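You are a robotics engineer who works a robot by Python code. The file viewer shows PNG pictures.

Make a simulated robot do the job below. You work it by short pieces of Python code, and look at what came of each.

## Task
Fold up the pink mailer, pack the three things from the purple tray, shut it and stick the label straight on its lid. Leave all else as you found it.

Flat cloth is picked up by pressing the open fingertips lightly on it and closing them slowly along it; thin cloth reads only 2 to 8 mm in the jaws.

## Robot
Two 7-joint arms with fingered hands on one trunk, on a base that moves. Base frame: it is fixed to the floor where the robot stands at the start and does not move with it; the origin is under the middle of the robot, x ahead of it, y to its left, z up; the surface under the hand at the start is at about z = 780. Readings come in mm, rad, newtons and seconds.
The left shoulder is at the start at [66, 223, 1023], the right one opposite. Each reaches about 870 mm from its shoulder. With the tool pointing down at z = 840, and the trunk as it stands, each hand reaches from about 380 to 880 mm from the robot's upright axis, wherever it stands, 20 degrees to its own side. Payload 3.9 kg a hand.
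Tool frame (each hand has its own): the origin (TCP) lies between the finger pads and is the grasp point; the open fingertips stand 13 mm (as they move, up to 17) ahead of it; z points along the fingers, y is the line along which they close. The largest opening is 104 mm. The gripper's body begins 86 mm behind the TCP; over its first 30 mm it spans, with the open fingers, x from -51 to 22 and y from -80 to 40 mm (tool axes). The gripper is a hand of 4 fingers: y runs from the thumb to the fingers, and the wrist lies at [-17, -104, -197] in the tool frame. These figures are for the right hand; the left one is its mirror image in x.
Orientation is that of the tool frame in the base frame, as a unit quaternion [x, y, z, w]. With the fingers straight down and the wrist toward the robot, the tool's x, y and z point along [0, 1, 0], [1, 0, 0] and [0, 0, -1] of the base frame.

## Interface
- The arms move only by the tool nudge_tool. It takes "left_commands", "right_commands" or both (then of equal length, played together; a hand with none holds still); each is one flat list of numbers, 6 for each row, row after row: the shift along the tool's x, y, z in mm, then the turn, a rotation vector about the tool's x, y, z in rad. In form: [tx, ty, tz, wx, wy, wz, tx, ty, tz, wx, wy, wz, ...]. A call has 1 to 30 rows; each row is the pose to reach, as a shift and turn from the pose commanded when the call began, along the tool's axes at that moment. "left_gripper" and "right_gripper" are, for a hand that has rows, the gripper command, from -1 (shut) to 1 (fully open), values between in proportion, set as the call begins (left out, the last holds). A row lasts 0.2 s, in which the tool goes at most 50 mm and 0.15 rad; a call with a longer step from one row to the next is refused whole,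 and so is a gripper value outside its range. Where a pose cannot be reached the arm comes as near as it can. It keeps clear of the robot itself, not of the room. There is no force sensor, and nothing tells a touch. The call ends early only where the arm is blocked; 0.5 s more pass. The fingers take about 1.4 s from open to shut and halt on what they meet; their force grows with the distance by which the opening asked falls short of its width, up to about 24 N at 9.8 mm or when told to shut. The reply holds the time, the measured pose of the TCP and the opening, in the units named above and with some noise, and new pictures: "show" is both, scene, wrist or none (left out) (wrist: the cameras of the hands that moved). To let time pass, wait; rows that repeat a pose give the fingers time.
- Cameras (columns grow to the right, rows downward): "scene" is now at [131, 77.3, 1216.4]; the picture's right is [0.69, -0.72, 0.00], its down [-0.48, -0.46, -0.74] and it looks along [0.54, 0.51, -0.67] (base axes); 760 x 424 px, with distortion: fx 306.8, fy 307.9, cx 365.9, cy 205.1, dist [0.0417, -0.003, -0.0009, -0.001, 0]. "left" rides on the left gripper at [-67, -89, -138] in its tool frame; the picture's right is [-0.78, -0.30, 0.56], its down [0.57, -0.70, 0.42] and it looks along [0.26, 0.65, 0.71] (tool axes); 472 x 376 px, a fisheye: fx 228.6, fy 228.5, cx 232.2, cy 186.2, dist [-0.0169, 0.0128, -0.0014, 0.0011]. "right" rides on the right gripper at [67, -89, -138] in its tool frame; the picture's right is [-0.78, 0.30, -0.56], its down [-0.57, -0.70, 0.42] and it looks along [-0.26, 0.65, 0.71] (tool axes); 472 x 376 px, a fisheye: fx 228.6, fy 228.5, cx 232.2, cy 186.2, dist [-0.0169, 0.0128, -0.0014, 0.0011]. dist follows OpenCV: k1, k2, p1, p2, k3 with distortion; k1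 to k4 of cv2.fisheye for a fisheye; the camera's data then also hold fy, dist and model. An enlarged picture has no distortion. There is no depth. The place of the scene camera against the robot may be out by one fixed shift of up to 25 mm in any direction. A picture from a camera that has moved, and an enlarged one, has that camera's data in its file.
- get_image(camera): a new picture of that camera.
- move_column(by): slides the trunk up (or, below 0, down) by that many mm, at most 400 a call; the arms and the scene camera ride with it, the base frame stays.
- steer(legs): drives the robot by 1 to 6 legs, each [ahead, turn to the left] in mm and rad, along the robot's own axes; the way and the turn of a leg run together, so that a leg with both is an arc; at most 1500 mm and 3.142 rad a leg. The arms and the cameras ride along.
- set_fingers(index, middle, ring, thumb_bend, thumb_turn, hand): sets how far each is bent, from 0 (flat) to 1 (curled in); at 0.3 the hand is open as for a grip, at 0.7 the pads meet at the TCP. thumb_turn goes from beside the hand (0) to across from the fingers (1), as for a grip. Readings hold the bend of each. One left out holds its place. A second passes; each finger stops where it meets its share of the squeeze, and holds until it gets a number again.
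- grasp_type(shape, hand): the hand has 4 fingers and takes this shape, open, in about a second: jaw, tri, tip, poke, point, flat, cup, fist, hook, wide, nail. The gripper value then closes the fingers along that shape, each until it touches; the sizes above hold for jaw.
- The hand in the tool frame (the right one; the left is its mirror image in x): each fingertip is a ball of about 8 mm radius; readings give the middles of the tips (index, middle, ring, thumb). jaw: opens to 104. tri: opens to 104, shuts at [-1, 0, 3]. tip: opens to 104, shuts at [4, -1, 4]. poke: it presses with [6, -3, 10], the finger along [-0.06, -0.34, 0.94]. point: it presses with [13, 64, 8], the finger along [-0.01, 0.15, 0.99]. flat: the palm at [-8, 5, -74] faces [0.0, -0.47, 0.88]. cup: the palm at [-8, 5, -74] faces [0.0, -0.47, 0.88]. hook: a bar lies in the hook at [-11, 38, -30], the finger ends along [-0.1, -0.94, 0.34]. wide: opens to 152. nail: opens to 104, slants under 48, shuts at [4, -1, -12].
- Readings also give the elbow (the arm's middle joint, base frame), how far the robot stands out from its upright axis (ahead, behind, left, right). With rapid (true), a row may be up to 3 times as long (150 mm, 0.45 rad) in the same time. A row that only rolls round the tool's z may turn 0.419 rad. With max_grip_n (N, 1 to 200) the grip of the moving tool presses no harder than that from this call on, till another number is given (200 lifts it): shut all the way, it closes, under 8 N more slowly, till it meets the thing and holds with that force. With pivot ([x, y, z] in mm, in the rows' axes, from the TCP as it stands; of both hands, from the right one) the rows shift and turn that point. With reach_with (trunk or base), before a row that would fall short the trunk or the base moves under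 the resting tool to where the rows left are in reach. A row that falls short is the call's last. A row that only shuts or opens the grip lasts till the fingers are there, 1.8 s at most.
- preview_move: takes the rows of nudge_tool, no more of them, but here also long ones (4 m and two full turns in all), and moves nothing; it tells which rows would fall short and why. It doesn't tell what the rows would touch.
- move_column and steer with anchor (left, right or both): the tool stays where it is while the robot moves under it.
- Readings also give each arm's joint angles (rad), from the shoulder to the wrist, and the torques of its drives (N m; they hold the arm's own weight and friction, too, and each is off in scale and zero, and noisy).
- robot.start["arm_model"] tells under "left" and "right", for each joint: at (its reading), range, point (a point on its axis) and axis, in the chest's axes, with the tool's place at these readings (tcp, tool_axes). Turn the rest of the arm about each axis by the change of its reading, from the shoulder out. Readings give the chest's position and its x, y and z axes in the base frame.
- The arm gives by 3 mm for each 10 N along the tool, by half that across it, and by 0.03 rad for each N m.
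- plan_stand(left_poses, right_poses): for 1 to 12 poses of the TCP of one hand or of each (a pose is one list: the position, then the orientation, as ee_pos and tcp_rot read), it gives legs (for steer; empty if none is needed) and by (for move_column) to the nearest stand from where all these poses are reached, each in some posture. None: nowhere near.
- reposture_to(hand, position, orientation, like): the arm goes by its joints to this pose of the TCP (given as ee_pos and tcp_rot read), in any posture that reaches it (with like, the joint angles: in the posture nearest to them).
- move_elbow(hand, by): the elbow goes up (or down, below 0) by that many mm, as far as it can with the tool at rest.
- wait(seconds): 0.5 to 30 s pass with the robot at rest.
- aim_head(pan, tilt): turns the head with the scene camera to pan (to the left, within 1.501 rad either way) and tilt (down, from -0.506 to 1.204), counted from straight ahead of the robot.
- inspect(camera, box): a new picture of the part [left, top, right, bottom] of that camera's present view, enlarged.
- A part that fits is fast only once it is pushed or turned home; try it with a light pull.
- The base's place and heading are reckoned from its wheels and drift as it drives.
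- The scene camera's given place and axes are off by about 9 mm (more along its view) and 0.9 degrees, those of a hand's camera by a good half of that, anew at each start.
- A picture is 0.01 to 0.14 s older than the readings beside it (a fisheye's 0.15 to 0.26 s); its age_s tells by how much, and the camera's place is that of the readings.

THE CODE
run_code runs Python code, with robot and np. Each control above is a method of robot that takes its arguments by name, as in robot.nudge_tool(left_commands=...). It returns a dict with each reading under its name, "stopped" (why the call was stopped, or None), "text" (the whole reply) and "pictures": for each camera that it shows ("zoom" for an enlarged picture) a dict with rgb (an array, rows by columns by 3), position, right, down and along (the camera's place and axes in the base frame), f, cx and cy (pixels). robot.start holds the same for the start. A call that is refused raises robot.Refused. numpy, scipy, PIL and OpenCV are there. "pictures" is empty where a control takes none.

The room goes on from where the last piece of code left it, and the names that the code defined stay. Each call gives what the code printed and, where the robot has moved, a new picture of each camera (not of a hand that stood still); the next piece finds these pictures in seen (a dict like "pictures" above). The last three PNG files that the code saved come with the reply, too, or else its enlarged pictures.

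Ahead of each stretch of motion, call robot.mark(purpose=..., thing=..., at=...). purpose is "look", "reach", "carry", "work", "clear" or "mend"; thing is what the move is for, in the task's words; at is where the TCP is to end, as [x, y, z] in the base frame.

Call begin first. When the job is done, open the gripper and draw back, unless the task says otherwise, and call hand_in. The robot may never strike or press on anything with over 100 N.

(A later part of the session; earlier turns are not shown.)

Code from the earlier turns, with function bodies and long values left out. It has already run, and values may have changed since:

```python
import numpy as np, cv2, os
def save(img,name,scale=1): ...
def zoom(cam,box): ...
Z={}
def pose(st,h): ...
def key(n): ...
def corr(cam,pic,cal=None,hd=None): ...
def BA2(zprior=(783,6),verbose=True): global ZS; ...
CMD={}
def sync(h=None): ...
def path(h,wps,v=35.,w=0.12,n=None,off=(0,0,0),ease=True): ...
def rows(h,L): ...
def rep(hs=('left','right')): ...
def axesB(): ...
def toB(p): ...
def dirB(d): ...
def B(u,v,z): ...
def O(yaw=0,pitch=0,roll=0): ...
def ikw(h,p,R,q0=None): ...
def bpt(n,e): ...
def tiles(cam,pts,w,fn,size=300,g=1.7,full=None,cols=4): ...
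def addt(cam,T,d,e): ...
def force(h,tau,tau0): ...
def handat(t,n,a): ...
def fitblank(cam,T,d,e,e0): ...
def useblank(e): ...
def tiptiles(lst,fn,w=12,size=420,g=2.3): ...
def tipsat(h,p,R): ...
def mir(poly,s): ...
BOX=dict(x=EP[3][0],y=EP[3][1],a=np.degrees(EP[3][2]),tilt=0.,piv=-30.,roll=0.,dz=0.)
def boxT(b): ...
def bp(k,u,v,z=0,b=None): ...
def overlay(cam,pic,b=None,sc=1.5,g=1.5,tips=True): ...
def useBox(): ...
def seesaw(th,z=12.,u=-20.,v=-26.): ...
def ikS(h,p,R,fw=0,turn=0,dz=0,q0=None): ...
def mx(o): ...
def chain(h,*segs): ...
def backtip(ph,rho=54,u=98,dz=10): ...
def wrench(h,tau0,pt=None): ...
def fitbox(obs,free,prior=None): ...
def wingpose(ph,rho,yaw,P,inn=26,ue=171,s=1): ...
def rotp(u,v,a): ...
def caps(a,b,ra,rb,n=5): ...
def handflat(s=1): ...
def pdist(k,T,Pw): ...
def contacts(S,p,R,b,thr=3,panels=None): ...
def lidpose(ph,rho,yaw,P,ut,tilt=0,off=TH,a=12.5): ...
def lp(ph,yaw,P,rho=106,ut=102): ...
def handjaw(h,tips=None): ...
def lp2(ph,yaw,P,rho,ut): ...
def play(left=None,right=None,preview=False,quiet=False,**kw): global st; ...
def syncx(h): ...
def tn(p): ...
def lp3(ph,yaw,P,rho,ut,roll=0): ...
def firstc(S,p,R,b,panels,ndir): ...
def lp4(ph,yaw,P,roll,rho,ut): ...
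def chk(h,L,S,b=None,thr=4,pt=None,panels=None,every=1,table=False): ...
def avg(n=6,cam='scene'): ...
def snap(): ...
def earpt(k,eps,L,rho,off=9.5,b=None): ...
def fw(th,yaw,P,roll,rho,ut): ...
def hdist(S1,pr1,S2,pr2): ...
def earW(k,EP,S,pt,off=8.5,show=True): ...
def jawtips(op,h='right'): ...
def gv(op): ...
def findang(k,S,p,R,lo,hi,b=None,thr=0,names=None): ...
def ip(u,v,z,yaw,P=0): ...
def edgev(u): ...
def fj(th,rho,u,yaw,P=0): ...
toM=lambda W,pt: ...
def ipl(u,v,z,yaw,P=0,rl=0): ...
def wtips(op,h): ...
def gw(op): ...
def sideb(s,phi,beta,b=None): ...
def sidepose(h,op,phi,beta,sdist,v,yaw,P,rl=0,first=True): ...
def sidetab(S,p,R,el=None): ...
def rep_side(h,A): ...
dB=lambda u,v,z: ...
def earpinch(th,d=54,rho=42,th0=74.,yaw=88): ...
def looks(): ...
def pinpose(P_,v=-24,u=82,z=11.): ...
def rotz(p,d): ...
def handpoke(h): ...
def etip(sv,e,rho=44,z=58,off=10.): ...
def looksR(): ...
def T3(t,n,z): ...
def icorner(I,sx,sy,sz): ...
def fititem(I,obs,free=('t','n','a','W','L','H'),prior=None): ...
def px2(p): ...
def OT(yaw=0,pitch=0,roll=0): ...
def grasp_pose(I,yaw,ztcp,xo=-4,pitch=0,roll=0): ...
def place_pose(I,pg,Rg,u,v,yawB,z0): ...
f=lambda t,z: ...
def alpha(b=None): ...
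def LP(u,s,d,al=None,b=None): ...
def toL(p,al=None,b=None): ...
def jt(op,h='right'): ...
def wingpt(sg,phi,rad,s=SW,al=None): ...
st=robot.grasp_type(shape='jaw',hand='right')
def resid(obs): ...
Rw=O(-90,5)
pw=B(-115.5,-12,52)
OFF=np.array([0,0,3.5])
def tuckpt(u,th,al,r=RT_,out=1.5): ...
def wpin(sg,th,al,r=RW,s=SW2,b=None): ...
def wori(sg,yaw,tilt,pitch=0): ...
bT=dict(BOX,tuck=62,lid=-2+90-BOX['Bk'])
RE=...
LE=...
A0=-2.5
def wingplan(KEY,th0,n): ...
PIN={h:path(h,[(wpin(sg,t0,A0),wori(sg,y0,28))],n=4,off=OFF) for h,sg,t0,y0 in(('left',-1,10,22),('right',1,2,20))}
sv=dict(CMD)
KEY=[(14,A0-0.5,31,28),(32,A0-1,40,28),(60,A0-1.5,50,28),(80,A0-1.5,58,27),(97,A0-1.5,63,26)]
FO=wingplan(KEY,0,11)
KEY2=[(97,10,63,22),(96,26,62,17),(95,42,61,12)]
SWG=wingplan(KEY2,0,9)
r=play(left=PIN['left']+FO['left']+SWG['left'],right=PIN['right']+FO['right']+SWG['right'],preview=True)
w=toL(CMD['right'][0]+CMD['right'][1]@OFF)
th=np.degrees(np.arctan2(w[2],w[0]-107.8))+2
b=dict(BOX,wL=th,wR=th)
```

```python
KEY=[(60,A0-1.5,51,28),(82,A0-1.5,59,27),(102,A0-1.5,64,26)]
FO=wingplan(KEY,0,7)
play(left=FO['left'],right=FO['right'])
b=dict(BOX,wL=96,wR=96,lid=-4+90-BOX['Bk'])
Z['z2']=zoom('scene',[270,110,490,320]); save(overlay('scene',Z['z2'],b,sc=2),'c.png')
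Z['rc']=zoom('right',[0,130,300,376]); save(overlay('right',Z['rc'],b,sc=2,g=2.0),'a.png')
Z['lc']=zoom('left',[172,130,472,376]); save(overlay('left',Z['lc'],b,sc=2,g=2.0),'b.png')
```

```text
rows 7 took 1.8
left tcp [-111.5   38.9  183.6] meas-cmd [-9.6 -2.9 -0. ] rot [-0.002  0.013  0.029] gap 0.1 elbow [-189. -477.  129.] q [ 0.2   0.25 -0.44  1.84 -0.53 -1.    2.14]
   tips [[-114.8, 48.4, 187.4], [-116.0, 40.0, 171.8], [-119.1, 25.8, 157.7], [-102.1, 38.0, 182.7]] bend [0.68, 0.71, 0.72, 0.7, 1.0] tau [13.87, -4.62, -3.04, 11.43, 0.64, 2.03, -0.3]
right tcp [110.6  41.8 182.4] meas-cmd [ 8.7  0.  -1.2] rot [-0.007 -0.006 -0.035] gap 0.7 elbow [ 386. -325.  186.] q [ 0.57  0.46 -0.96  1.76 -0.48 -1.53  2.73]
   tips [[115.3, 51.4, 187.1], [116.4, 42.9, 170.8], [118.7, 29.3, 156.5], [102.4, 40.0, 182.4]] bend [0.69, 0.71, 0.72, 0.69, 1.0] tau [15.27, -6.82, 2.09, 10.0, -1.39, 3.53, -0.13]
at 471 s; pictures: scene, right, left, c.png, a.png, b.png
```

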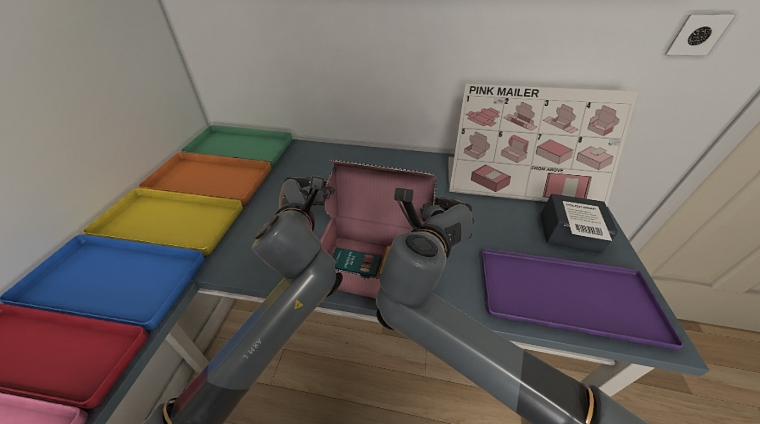

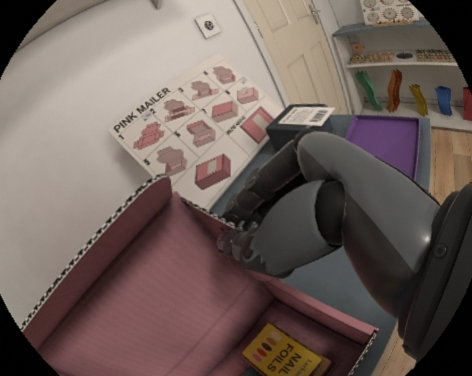

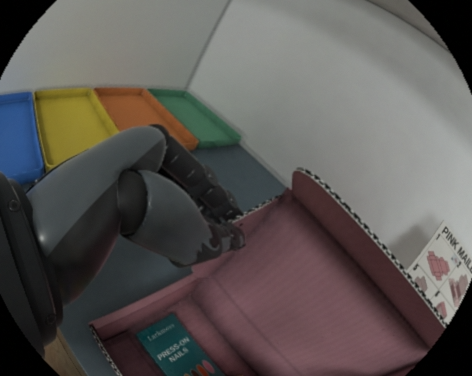

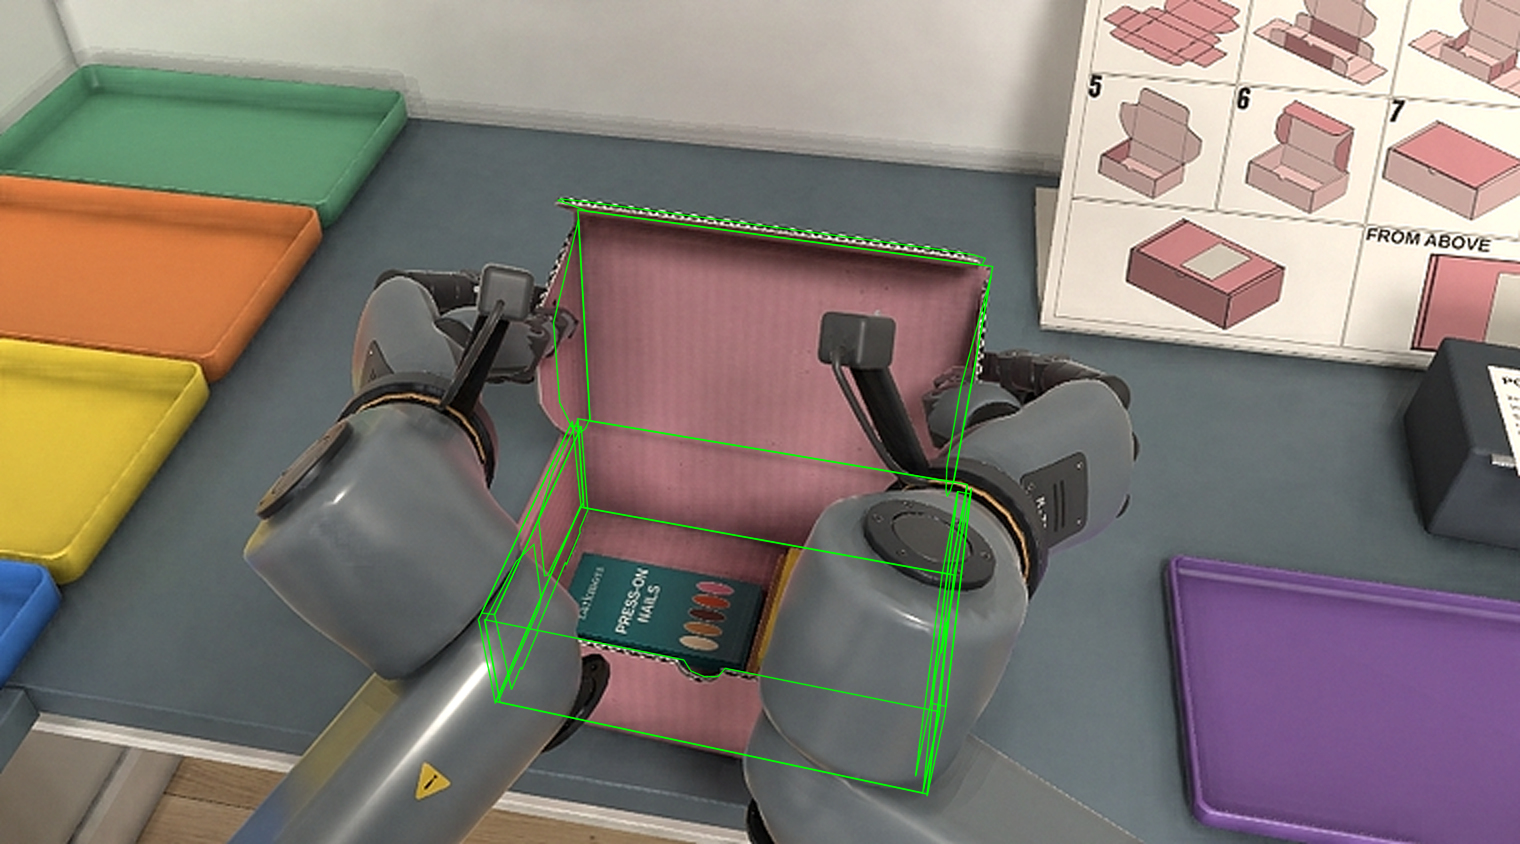

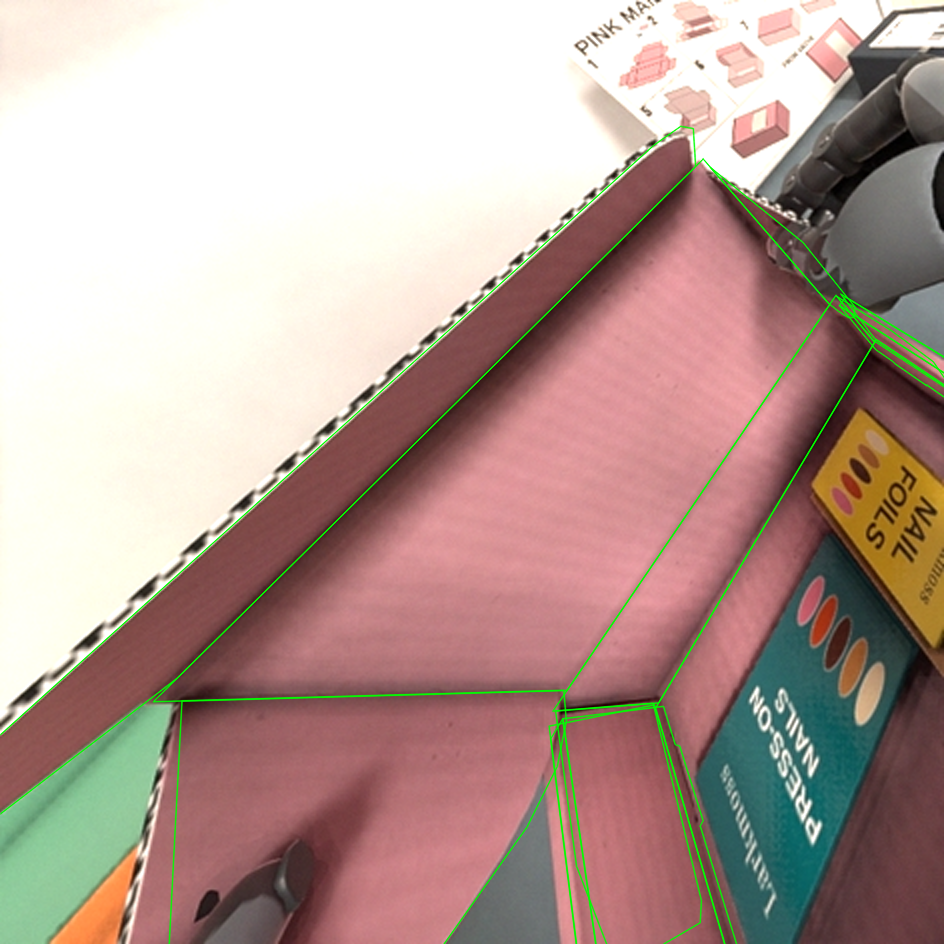

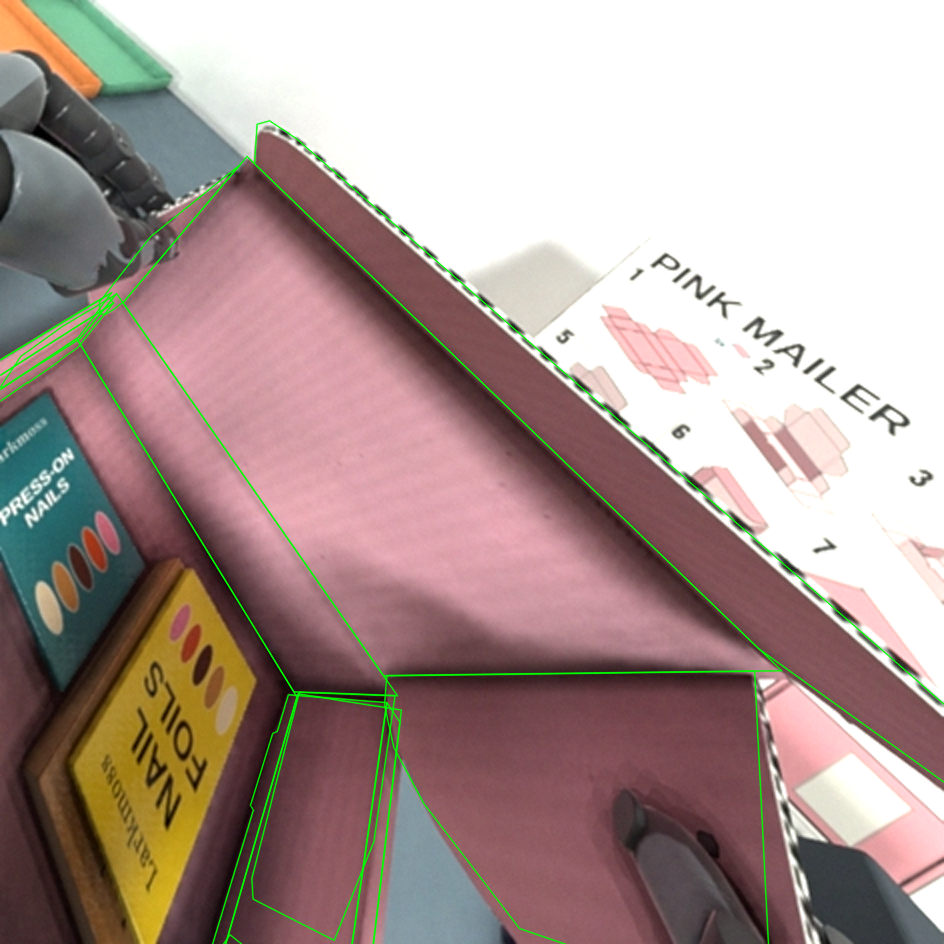

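```python
play(left=[CMD['left']],right=[CMD['right']],left_gripper=-1,right_gripper=-1,max_grip_n=7)
Z['z2']=zoom('scene',[270,110,490,320]); save(overlay('scene',Z['z2'],b,sc=2),'c.png')
o1=tiles('right',{'L':bp('wL',-125,155,0,b),'Ltip':bp('wL',-171,263.5,0,b)},30,'a.png',size=470,g=2.2,cols=2); o2=tiles('left',{'R':bp('wR',125,155,0,b),'Rtip':bp('wR',171,263.5,0,b)},30,'b.png',size=470,g=2.2,cols=2)
```

```text
rows 1 took 0.7
left tcp [-109.5   38.3  184.4] meas-cmd [-7.5 -3.5  0.8] rot [-0.003  0.009  0.027] gap 0.1 elbow [-189. -477.  129.] q [ 0.2   0.25 -0.44  1.84 -0.52 -1.    2.14]
   tips [[-113.2, 49.3, 188.3], [-116.0, 39.3, 172.3], [-118.0, 26.7, 157.1], [-100.1, 37.4, 183.5]] bend [0.67, 0.7, 0.71, 0.7, 1.0] tau [13.42, -3.03, -1.54, 11.09, 0.32, 1.61, -0.35]
right tcp [108.4  40.6 183.6] meas-cmd [ 6.5 -1.2 -0. ] rot [-0.006 -0.005 -0.029] gap 1.2 elbow [ 386. -325.  186.] q [ 0.57  0.46 -0.96  1.76 -0.48 -1.53  2.73]
   tips [[114.0, 51.7, 188.3], [115.5, 42.3, 171.8], [117.1, 28.6, 157.6], [98.8, 39.3, 184.5]] bend [0.68, 0.7, 0.72, 0.69, 1.0] tau [15.54, -3.98, 2.99, 9.22, -1.31, 2.5, -0.03]
Traceback (most recent call last):
  File "code286", line 3, in <module>
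    o1=tiles('right',{'L':bp('wL',-125,155,0,b),'Ltip':bp('wL',-171,263.5,0,b)},30,'a.png',size=470,g=2.2,cols=2); o2=tiles('left',{'R':bp('wR',125,155,0,b),'Rtip':bp('wR',171,263.5,0,b)},30,'b.png',size=470,g=2.2,cols=2)
  File "code20", line 19, in tiles
    save(np.vstack([np.hstack(ims[i:i+cols]) for i in range(0,len(ims),cols)]),fn)
         ~~~~~~~~~^^^^^^^^^^^^^^^^^^^^^^^^^^^^^^^^^^^^^^^^^^^^^^^^^^^^^^^^^^^^
ValueError: need at least one array to concatenate
at 472 s; pictures: scene, right, left, c.png
```

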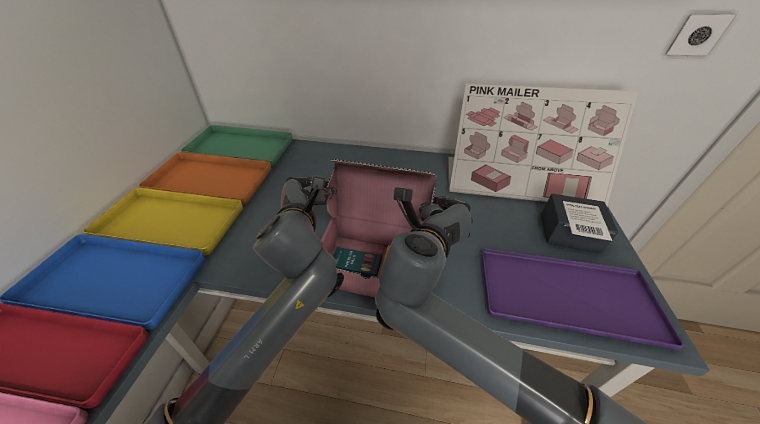

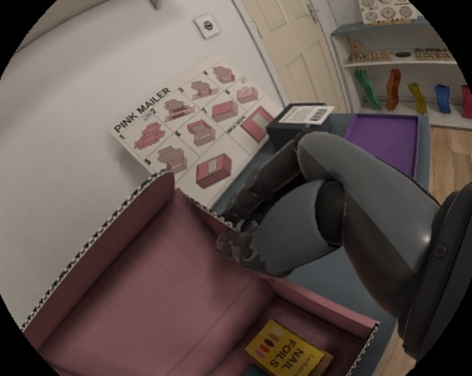

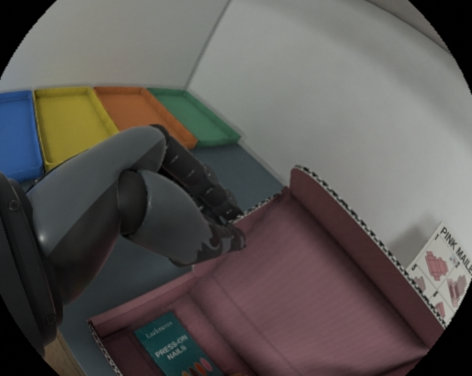

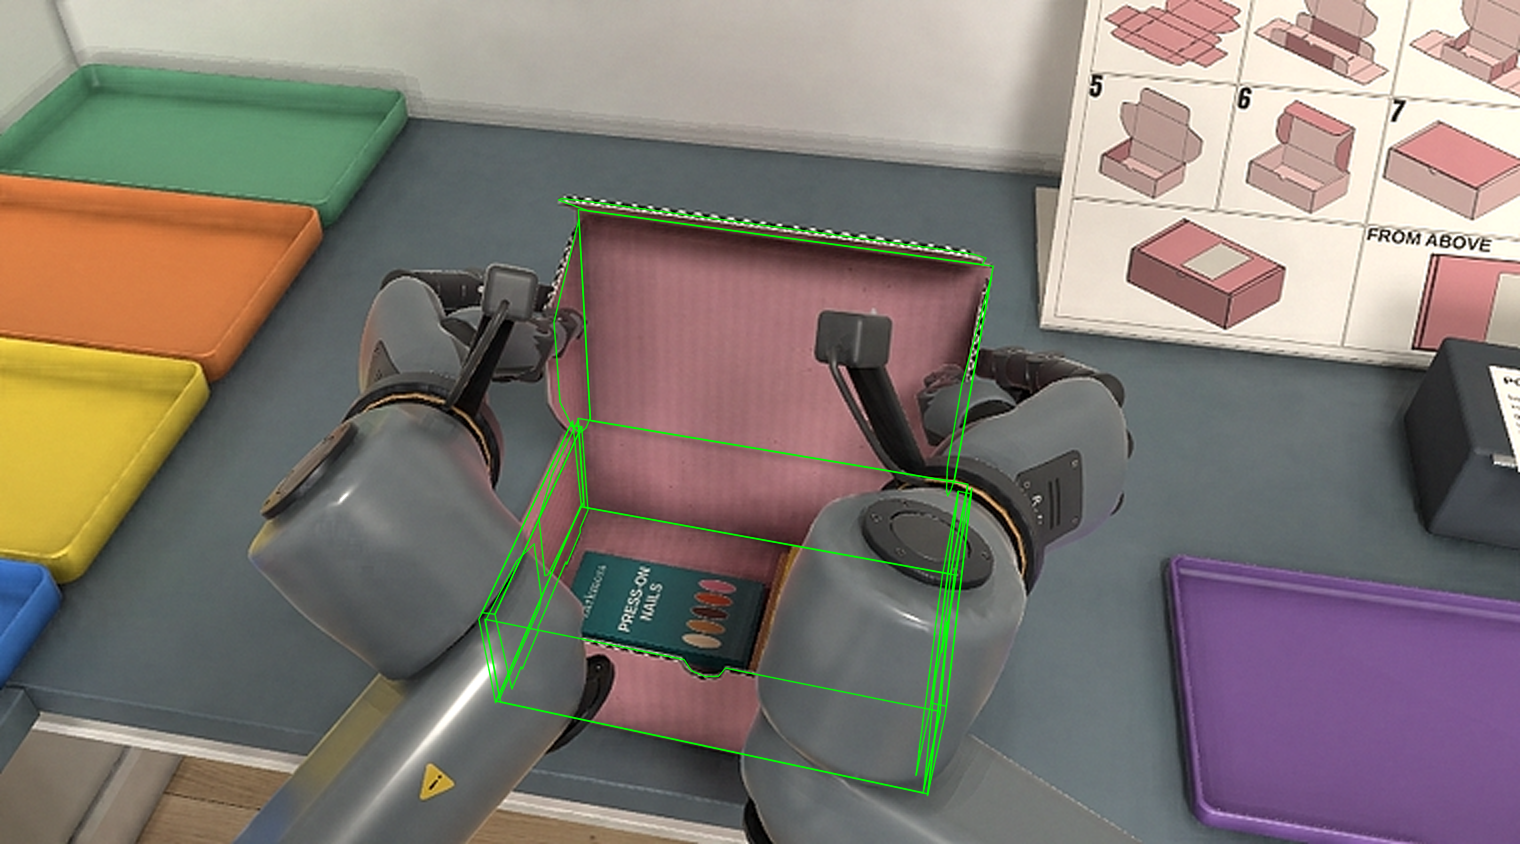

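```python
KEY2=[(106,-2,65,26),(107,9,65,23),(107,22,64,19)]
SWG=wingplan(KEY2,0,6)
robot.mark(purpose='work',thing='mailer lid: swing it down with the wings inside',at=wpin(1,95,42).tolist())
play(left=SWG['left'],right=SWG['right'])
b=dict(BOX,wL=96,wR=96,lid=22+90-BOX['Bk'])
Z['z2']=zoom('scene',[270,110,490,320]); save(overlay('scene',Z['z2'],b,sc=2),'c.png')
Z['rc']=zoom('right',[0,230,260,376]); save(overlay('right',Z['rc'],b,sc=2,g=2.2),'a.png')
Z['lc']=zoom('left',[212,230,472,376]); save(overlay('left',Z['lc'],b,sc=2,g=2.2),'b.png')
```

```text
rows 6 took 2.1
left tcp [-104.    -3.7  162.3] meas-cmd [-5.6 -3.2  4.4] rot [0.009 0.001 0.022] gap 0.1 elbow [-186. -539.  116.] q [ 0.    0.25 -0.46  1.89 -0.75 -0.8   2.36]
   tips [[-109.6, 6.4, 167.4], [-110.6, 1.7, 150.2], [-111.0, -11.8, 133.4], [-91.8, -6.1, 160.1]] bend [0.66, 0.68, 0.71, 0.7, 1.0] tau [7.92, -2.12, -2.42, 7.63, 0.07, 1.14, -0.45]
right tcp [102.9  -1.5 160.8] meas-cmd [ 4.5 -1.   2.9] rot [ 0.002 -0.001 -0.024] gap 1.8 elbow [ 384. -384.  151.] q [ 0.36  0.38 -0.95  1.78 -0.78 -1.43  2.82]
   tips [[108.4, 10.0, 167.2], [110.0, 3.2, 148.4], [111.2, -7.9, 132.0], [91.1, -3.9, 159.9]] bend [0.66, 0.69, 0.71, 0.68, 1.0] tau [9.03, -4.01, 0.12, 6.57, -0.03, 1.99, -0.27]
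at 473 s; pictures: scene, right, left, c.png, a.png, b.png
```

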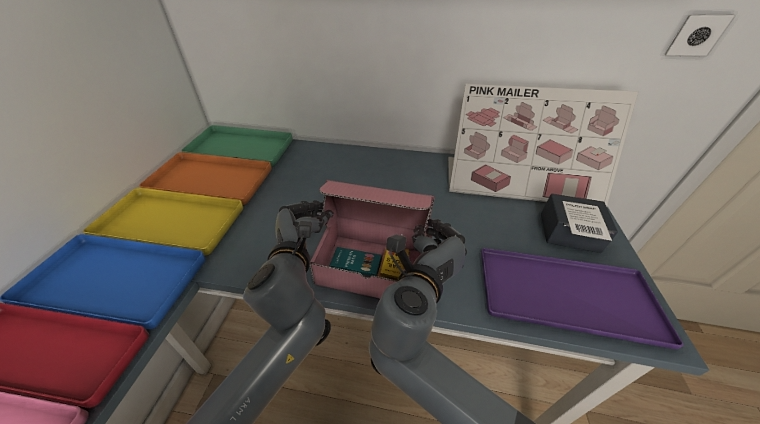

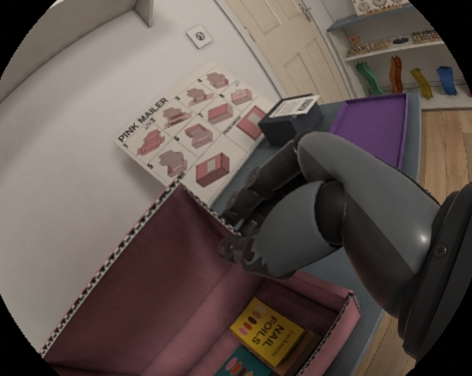

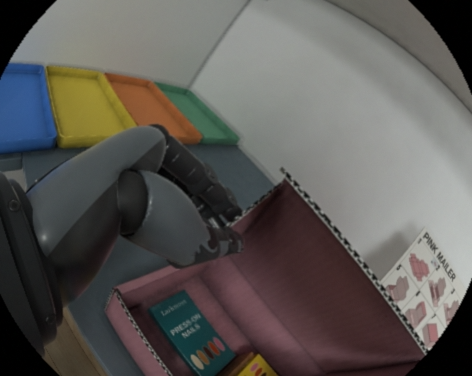

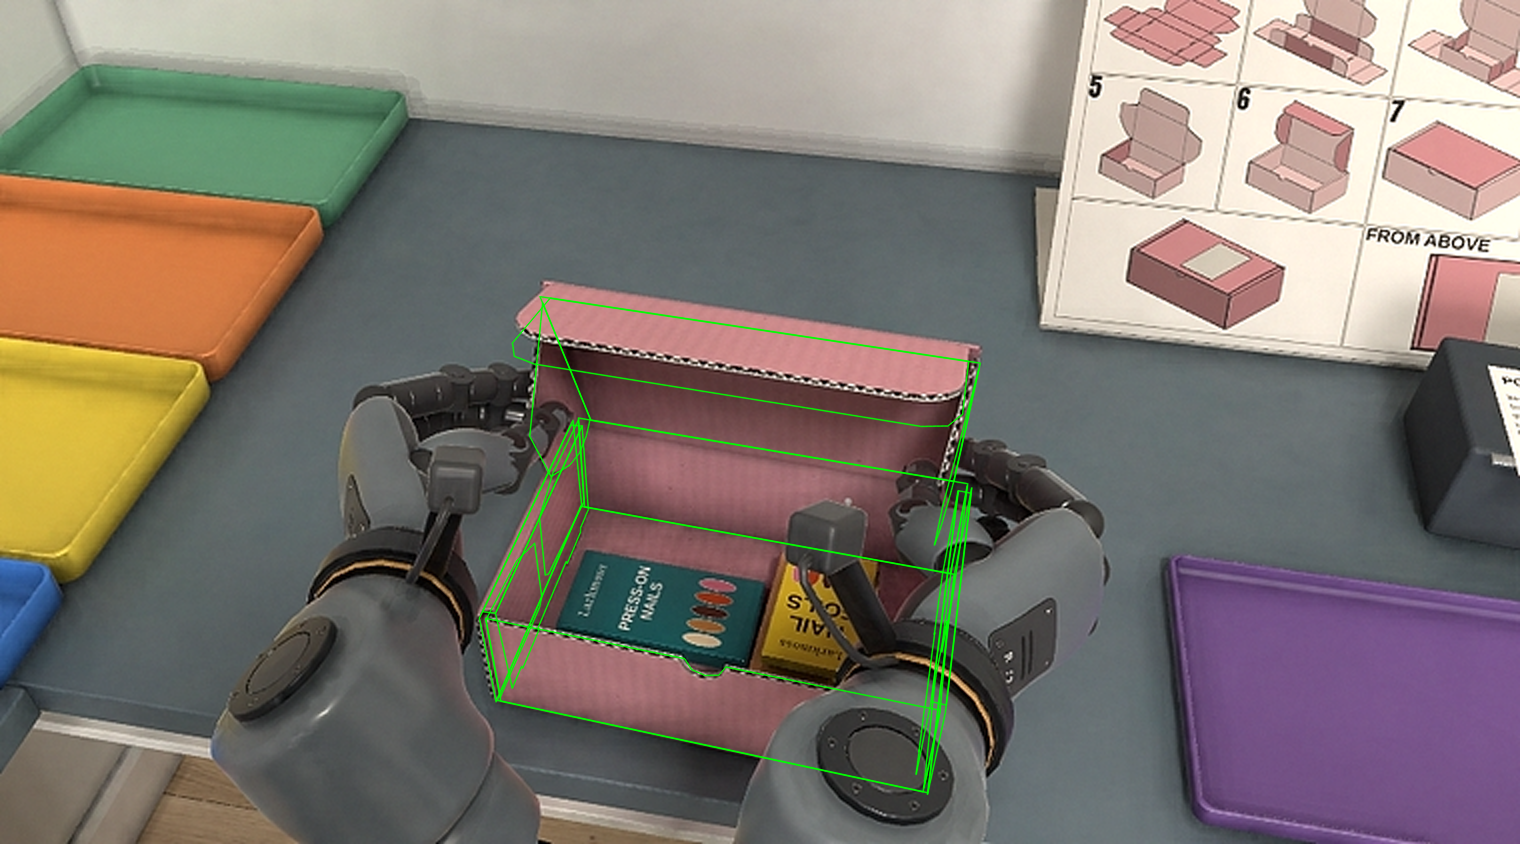

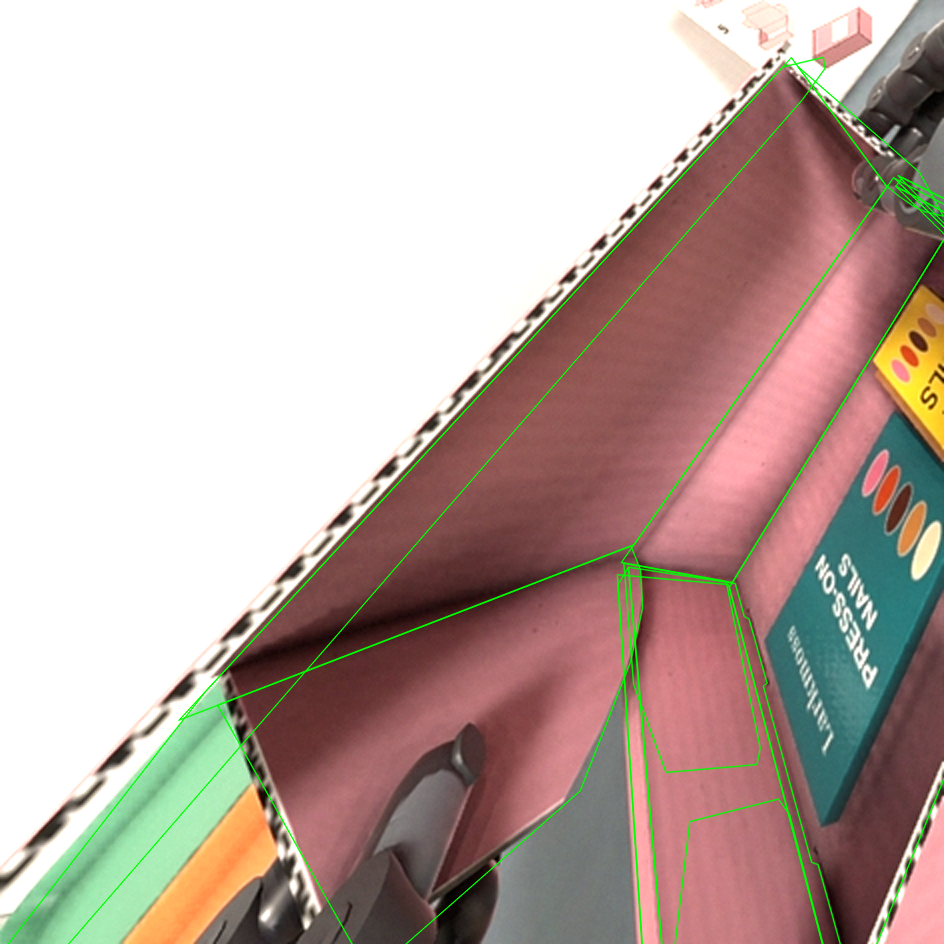

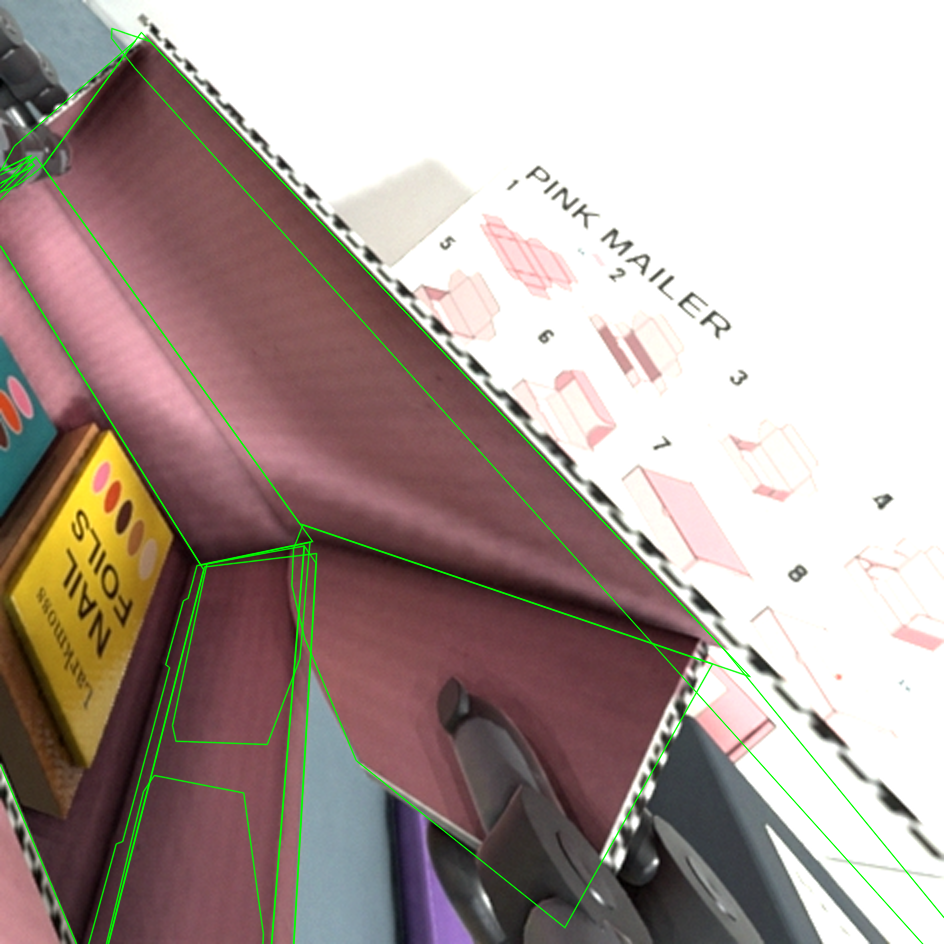

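```python
RW2=46
def wingplan(KEY,n,r):
    return {h:path(h,[(wpin(sg,th,a_,r),wori(sg,yw,tl)) for th,a_,yw,tl in KEY],n=n,off=OFF) for h,sg in(('left',-1),('right',1))}
SWG=wingplan([(104,31,63,15),(101,42,62,11)],6,RW2)
b=dict(BOX,wL=94,wR=94,lid=41+90-BOX['Bk'])
for h in SWG: print(h,np.round(toB(SWG[h][-1][0])),{k[0]+'-'+k[1]:float(v[0]) for k,v in contacts(handjaw(h),*SWG[h][-1],b,12).items() if k[1][0]!='w'})
r=play(left=SWG['left'],right=SWG['right'],preview=True)
if 'every row is in reach' in r['text']:
    play(left=SWG['left'],right=SWG['right'],left_gripper=-1,right_gripper=-1,max_grip_n=14)
    Z['z2']=zoom('scene',[290,160,470,330]); save(overlay('scene',Z['z2'],b,sc=2),'c.png')
    Z['rc']=zoom('right',[0,230,260,376]); save(overlay('right',Z['rc'],b,sc=2,g=2.4),'a.png')
    Z['lc']=zoom('left',[212,230,472,376]); save(overlay('left',Z['lc'],b,sc=2,g=2.4),'b.png')
```

```text
left [-102.  -27.  123.] {'ring-oL': 8.8, 'ring-tL': 4.7, 'ring-iL': 7.2}
right [102. -27. 123.] {'ring-oR': 9.1, 'ring-tR': 5.2, 'ring-iR': 8.1}
6 rows; every row is in reach
rows 6 took 1.7
left tcp [-108.1  -28.9  126.1] meas-cmd [-6.  -1.9  2.8] rot [0.014 0.009 0.026] gap 0.1 elbow [-158. -590.  116.] q [-0.17  0.18 -0.37  1.79 -1.14 -0.46  2.73]
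   tips [[-112.3, -20.0, 132.1], [-113.9, -21.7, 114.5], [-111.6, -35.2, 97.6], [-97.7, -30.9, 124.2]] bend [0.67, 0.68, 0.72, 0.69, 1.0] tau [5.92, -1.85, -2.3, 8.82, -0.67, 1.43, -0.48]
right tcp [106.5 -29.  125.3] meas-cmd [ 4.4 -2.   2. ] rot [ 0.01  -0.002 -0.028] gap 2.1 elbow [ 381. -443.  126.] q [ 0.15  0.33 -0.89  1.7  -1.11 -1.22  3.01]
   tips [[112.4, -19.0, 132.9], [113.0, -23.6, 114.0], [110.6, -32.7, 95.7], [96.7, -31.7, 123.5]] bend [0.68, 0.69, 0.71, 0.68, 1.0] tau [6.84, -4.7, -1.77, 7.01, -0.53, 2.04, -0.34]
at 475 s; pictures: scene, right, left, c.png, a.png, b.png
```

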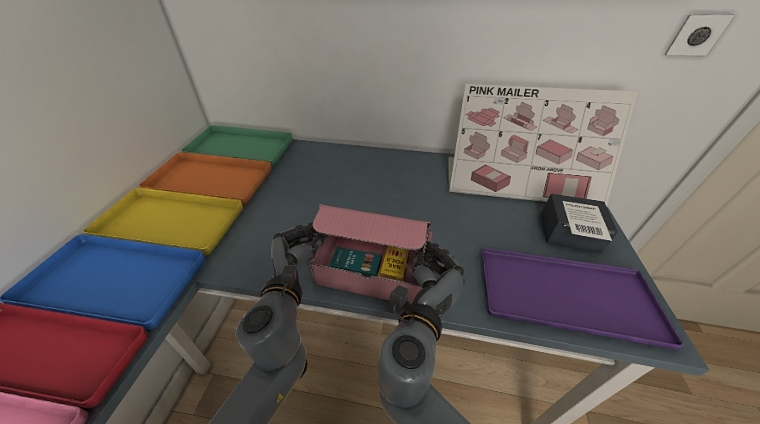

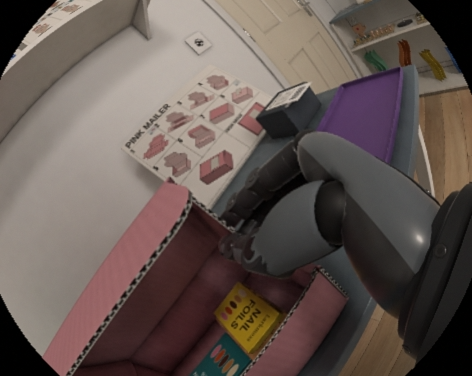

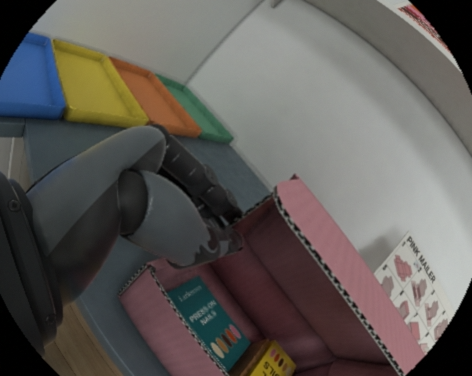

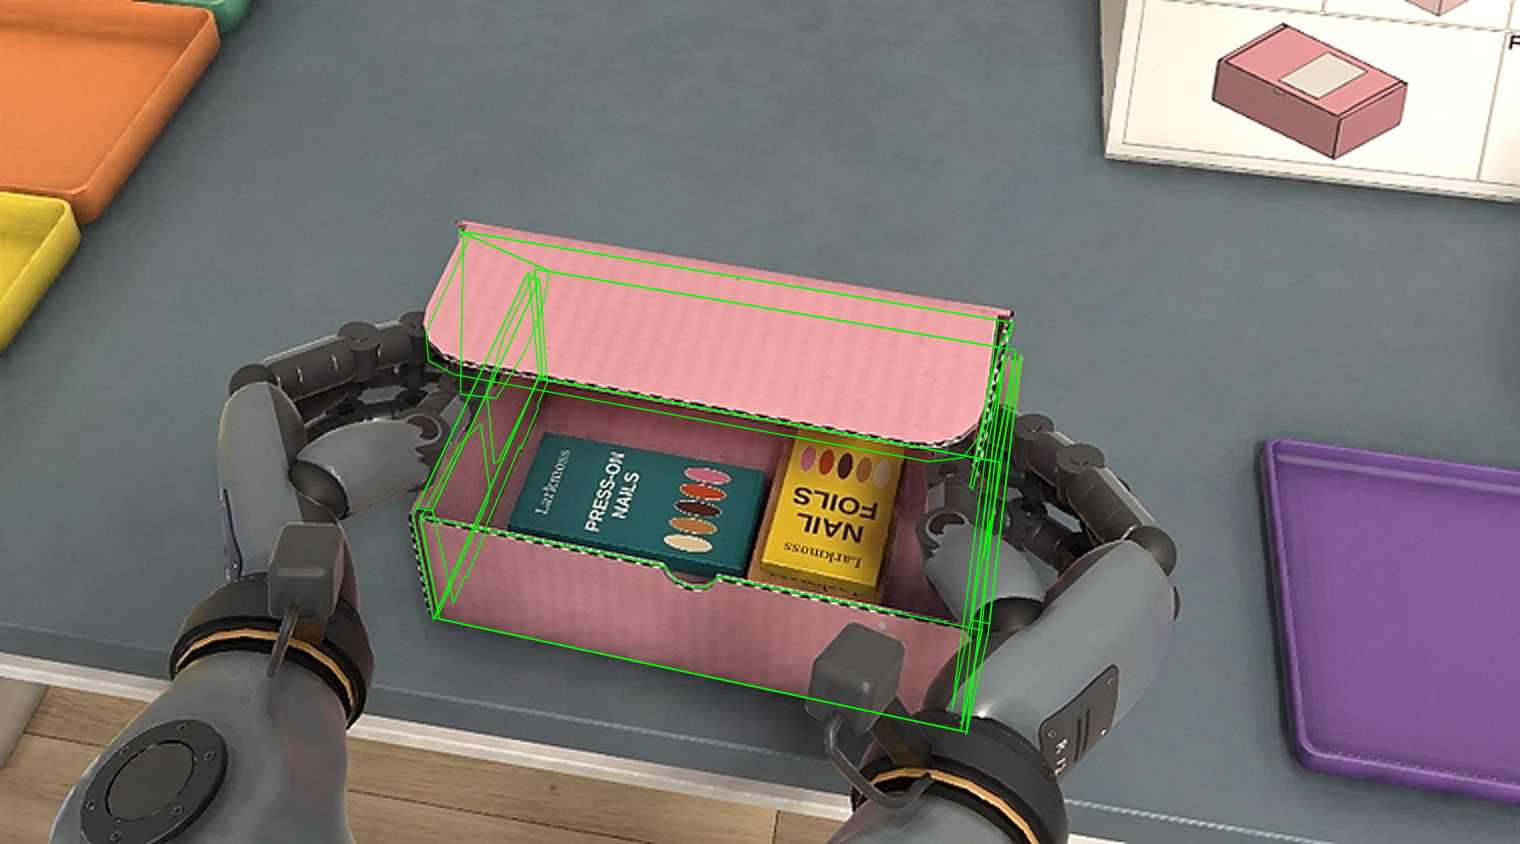

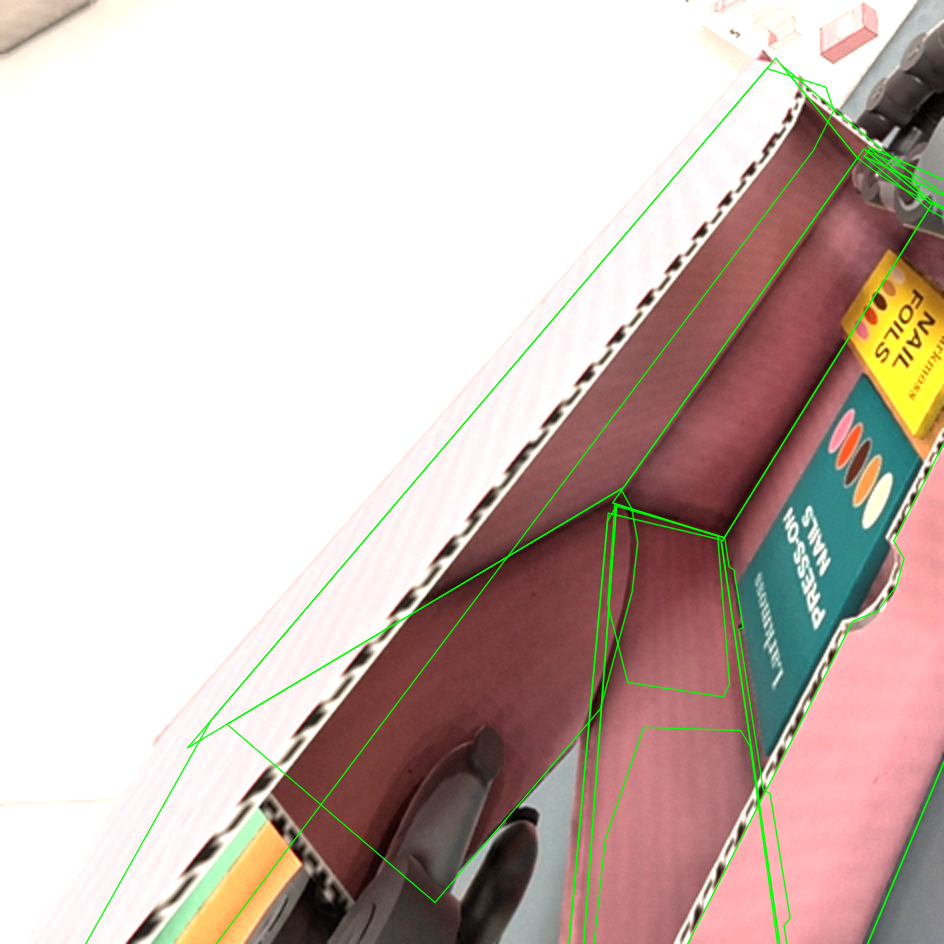

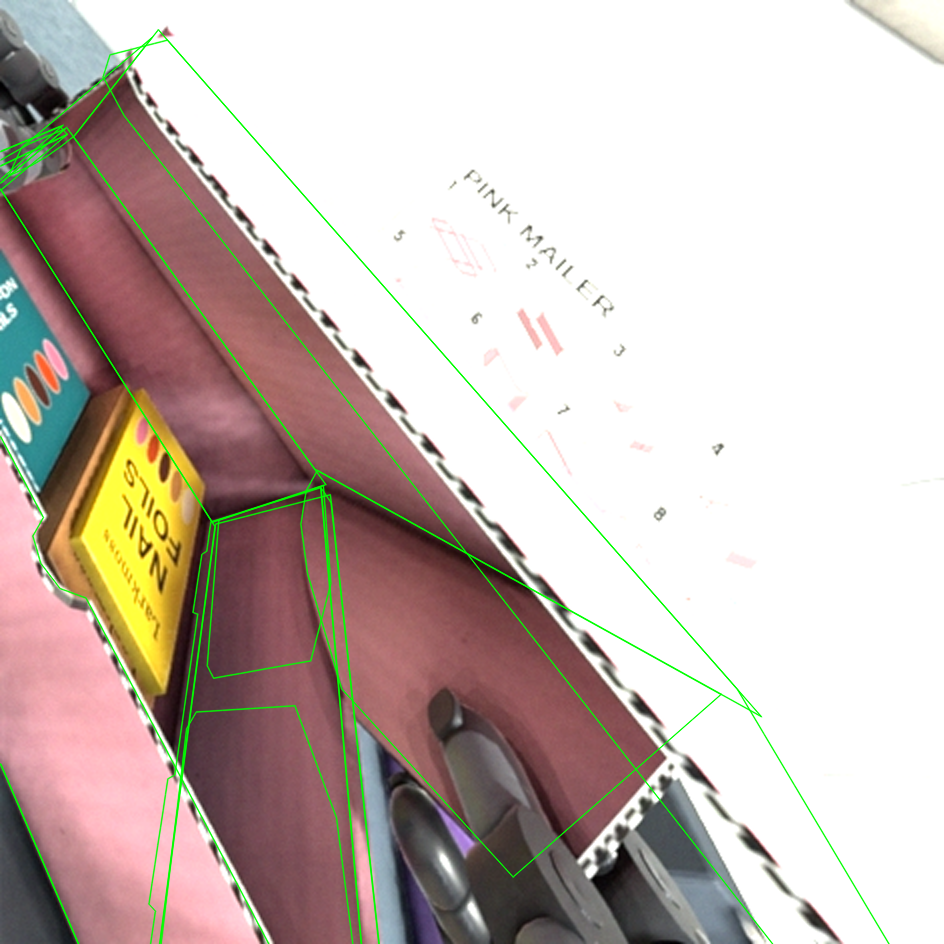

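```python
BOX.update(wL=90,wR=90,lid=39.5+90-BOX['Bk'],tuck=54)
REL={}
for h,sg in(('left',-1),('right',1)):
    pm,Rm=pose(st,h); q=toB(pm)
    REL[h]=[(B(sg*108.5,q[1],q[2]),wori(sg,61,12))]
robot.mark(purpose='clear',thing='mailer lid: both wings',at=B(130,-85,135).tolist())
play(left=REL['left'],right=REL['right'],left_gripper=gw(26),right_gripper=gv(26),max_grip_n=200,quiet=True)
for h,sg in(('left',-1),('right',1)):
    REL[h]=path(h,[(B(sg*110,-52,126),wori(sg,58,13)),(B(sg*120,-74,128),wori(sg,53,16)),(B(sg*148,-85,134),wori(sg,45,22))],n=5)
    chk(h,REL[h],handjaw(h,jt(26,h)),thr=6)
play(left=REL['left'],right=REL['right'])
Z['z2']=zoom('scene',[290,160,470,330]); save(overlay('scene',Z['z2'],sc=2),'c.png')
Z['rc']=zoom('right',[30,150,300,376]); save(overlay('right',Z['rc'],sc=2,g=2.0),'a.png')
Z['lc']=zoom('left',[172,150,442,376]); save(overlay('left',Z['lc'],sc=2,g=2.0),'b.png')
```

```text
0 [-109  -47  126] e0 q4 1.92 el [ -93 -609  116] {'index-wL': 4.9}
1 [-115  -66  127] e0 q4 2.02 el [-120 -627  118] {}
2 [-124  -78  129] e0 q4 2.10 el [-156 -637  122] {}
3 [-137  -84  132] e0 q4 2.16 el [-190 -639  129] {}
4 [-148  -85  134] e0 q4 2.18 el [-217 -635  136] {}
0 [109 -47 126] e0 q4 1.78 el [ 315 -547  112] {'index-wR': 4.9}
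1 [115 -67 127] e0 q4 1.87 el [ 315 -576  117] {}
2 [125 -77 129] e0 q4 1.96 el [ 310 -599  122] {}
3 [137 -82 132] e0 q4 2.05 el [ 317 -606  124] {}
4 [148 -85 134] e0 q4 2.12 el [ 332 -605  124] {}
rows 5 took 2.1
left tcp [-148.6  -85.5  132.8] meas-cmd [-0.6 -0.5 -1.2] rot [ 0.004 -0.004 -0.002] gap 26.5 elbow [-322. -617.  198.] q [-0.24  0.82 -0.41  2.09 -0.44 -0.41  2.46]
   tips [[-157.7, -65.7, 139.1], [-163.7, -71.5, 121.0], [-171.2, -78.7, 103.5], [-131.2, -99.7, 132.0]] bend [0.6, 0.6, 0.6, 0.59, 1.0] tau [6.04, 3.85, 4.28, 9.92, -1.15, 0.16, -0.03]
right tcp [148.6 -85.  132.8] meas-cmd [ 0.6 -0.  -1.2] rot [-0.002 -0.006 -0.004] gap 26.9 elbow [ 476. -500.  160.] q [-0.08  0.65 -0.8   2.14 -0.8  -0.96  2.66]
   tips [[158.7, -65.5, 139.6], [163.3, -70.5, 121.3], [172.4, -78.5, 104.1], [130.6, -98.5, 131.7]] bend [0.6, 0.6, 0.6, 0.6, 1.0] tau [5.45, 0.78, 3.23, 7.02, -1.29, 0.13, 0.11]
at 479 s; pictures: scene, right, left, c.png, a.png, b.png
```

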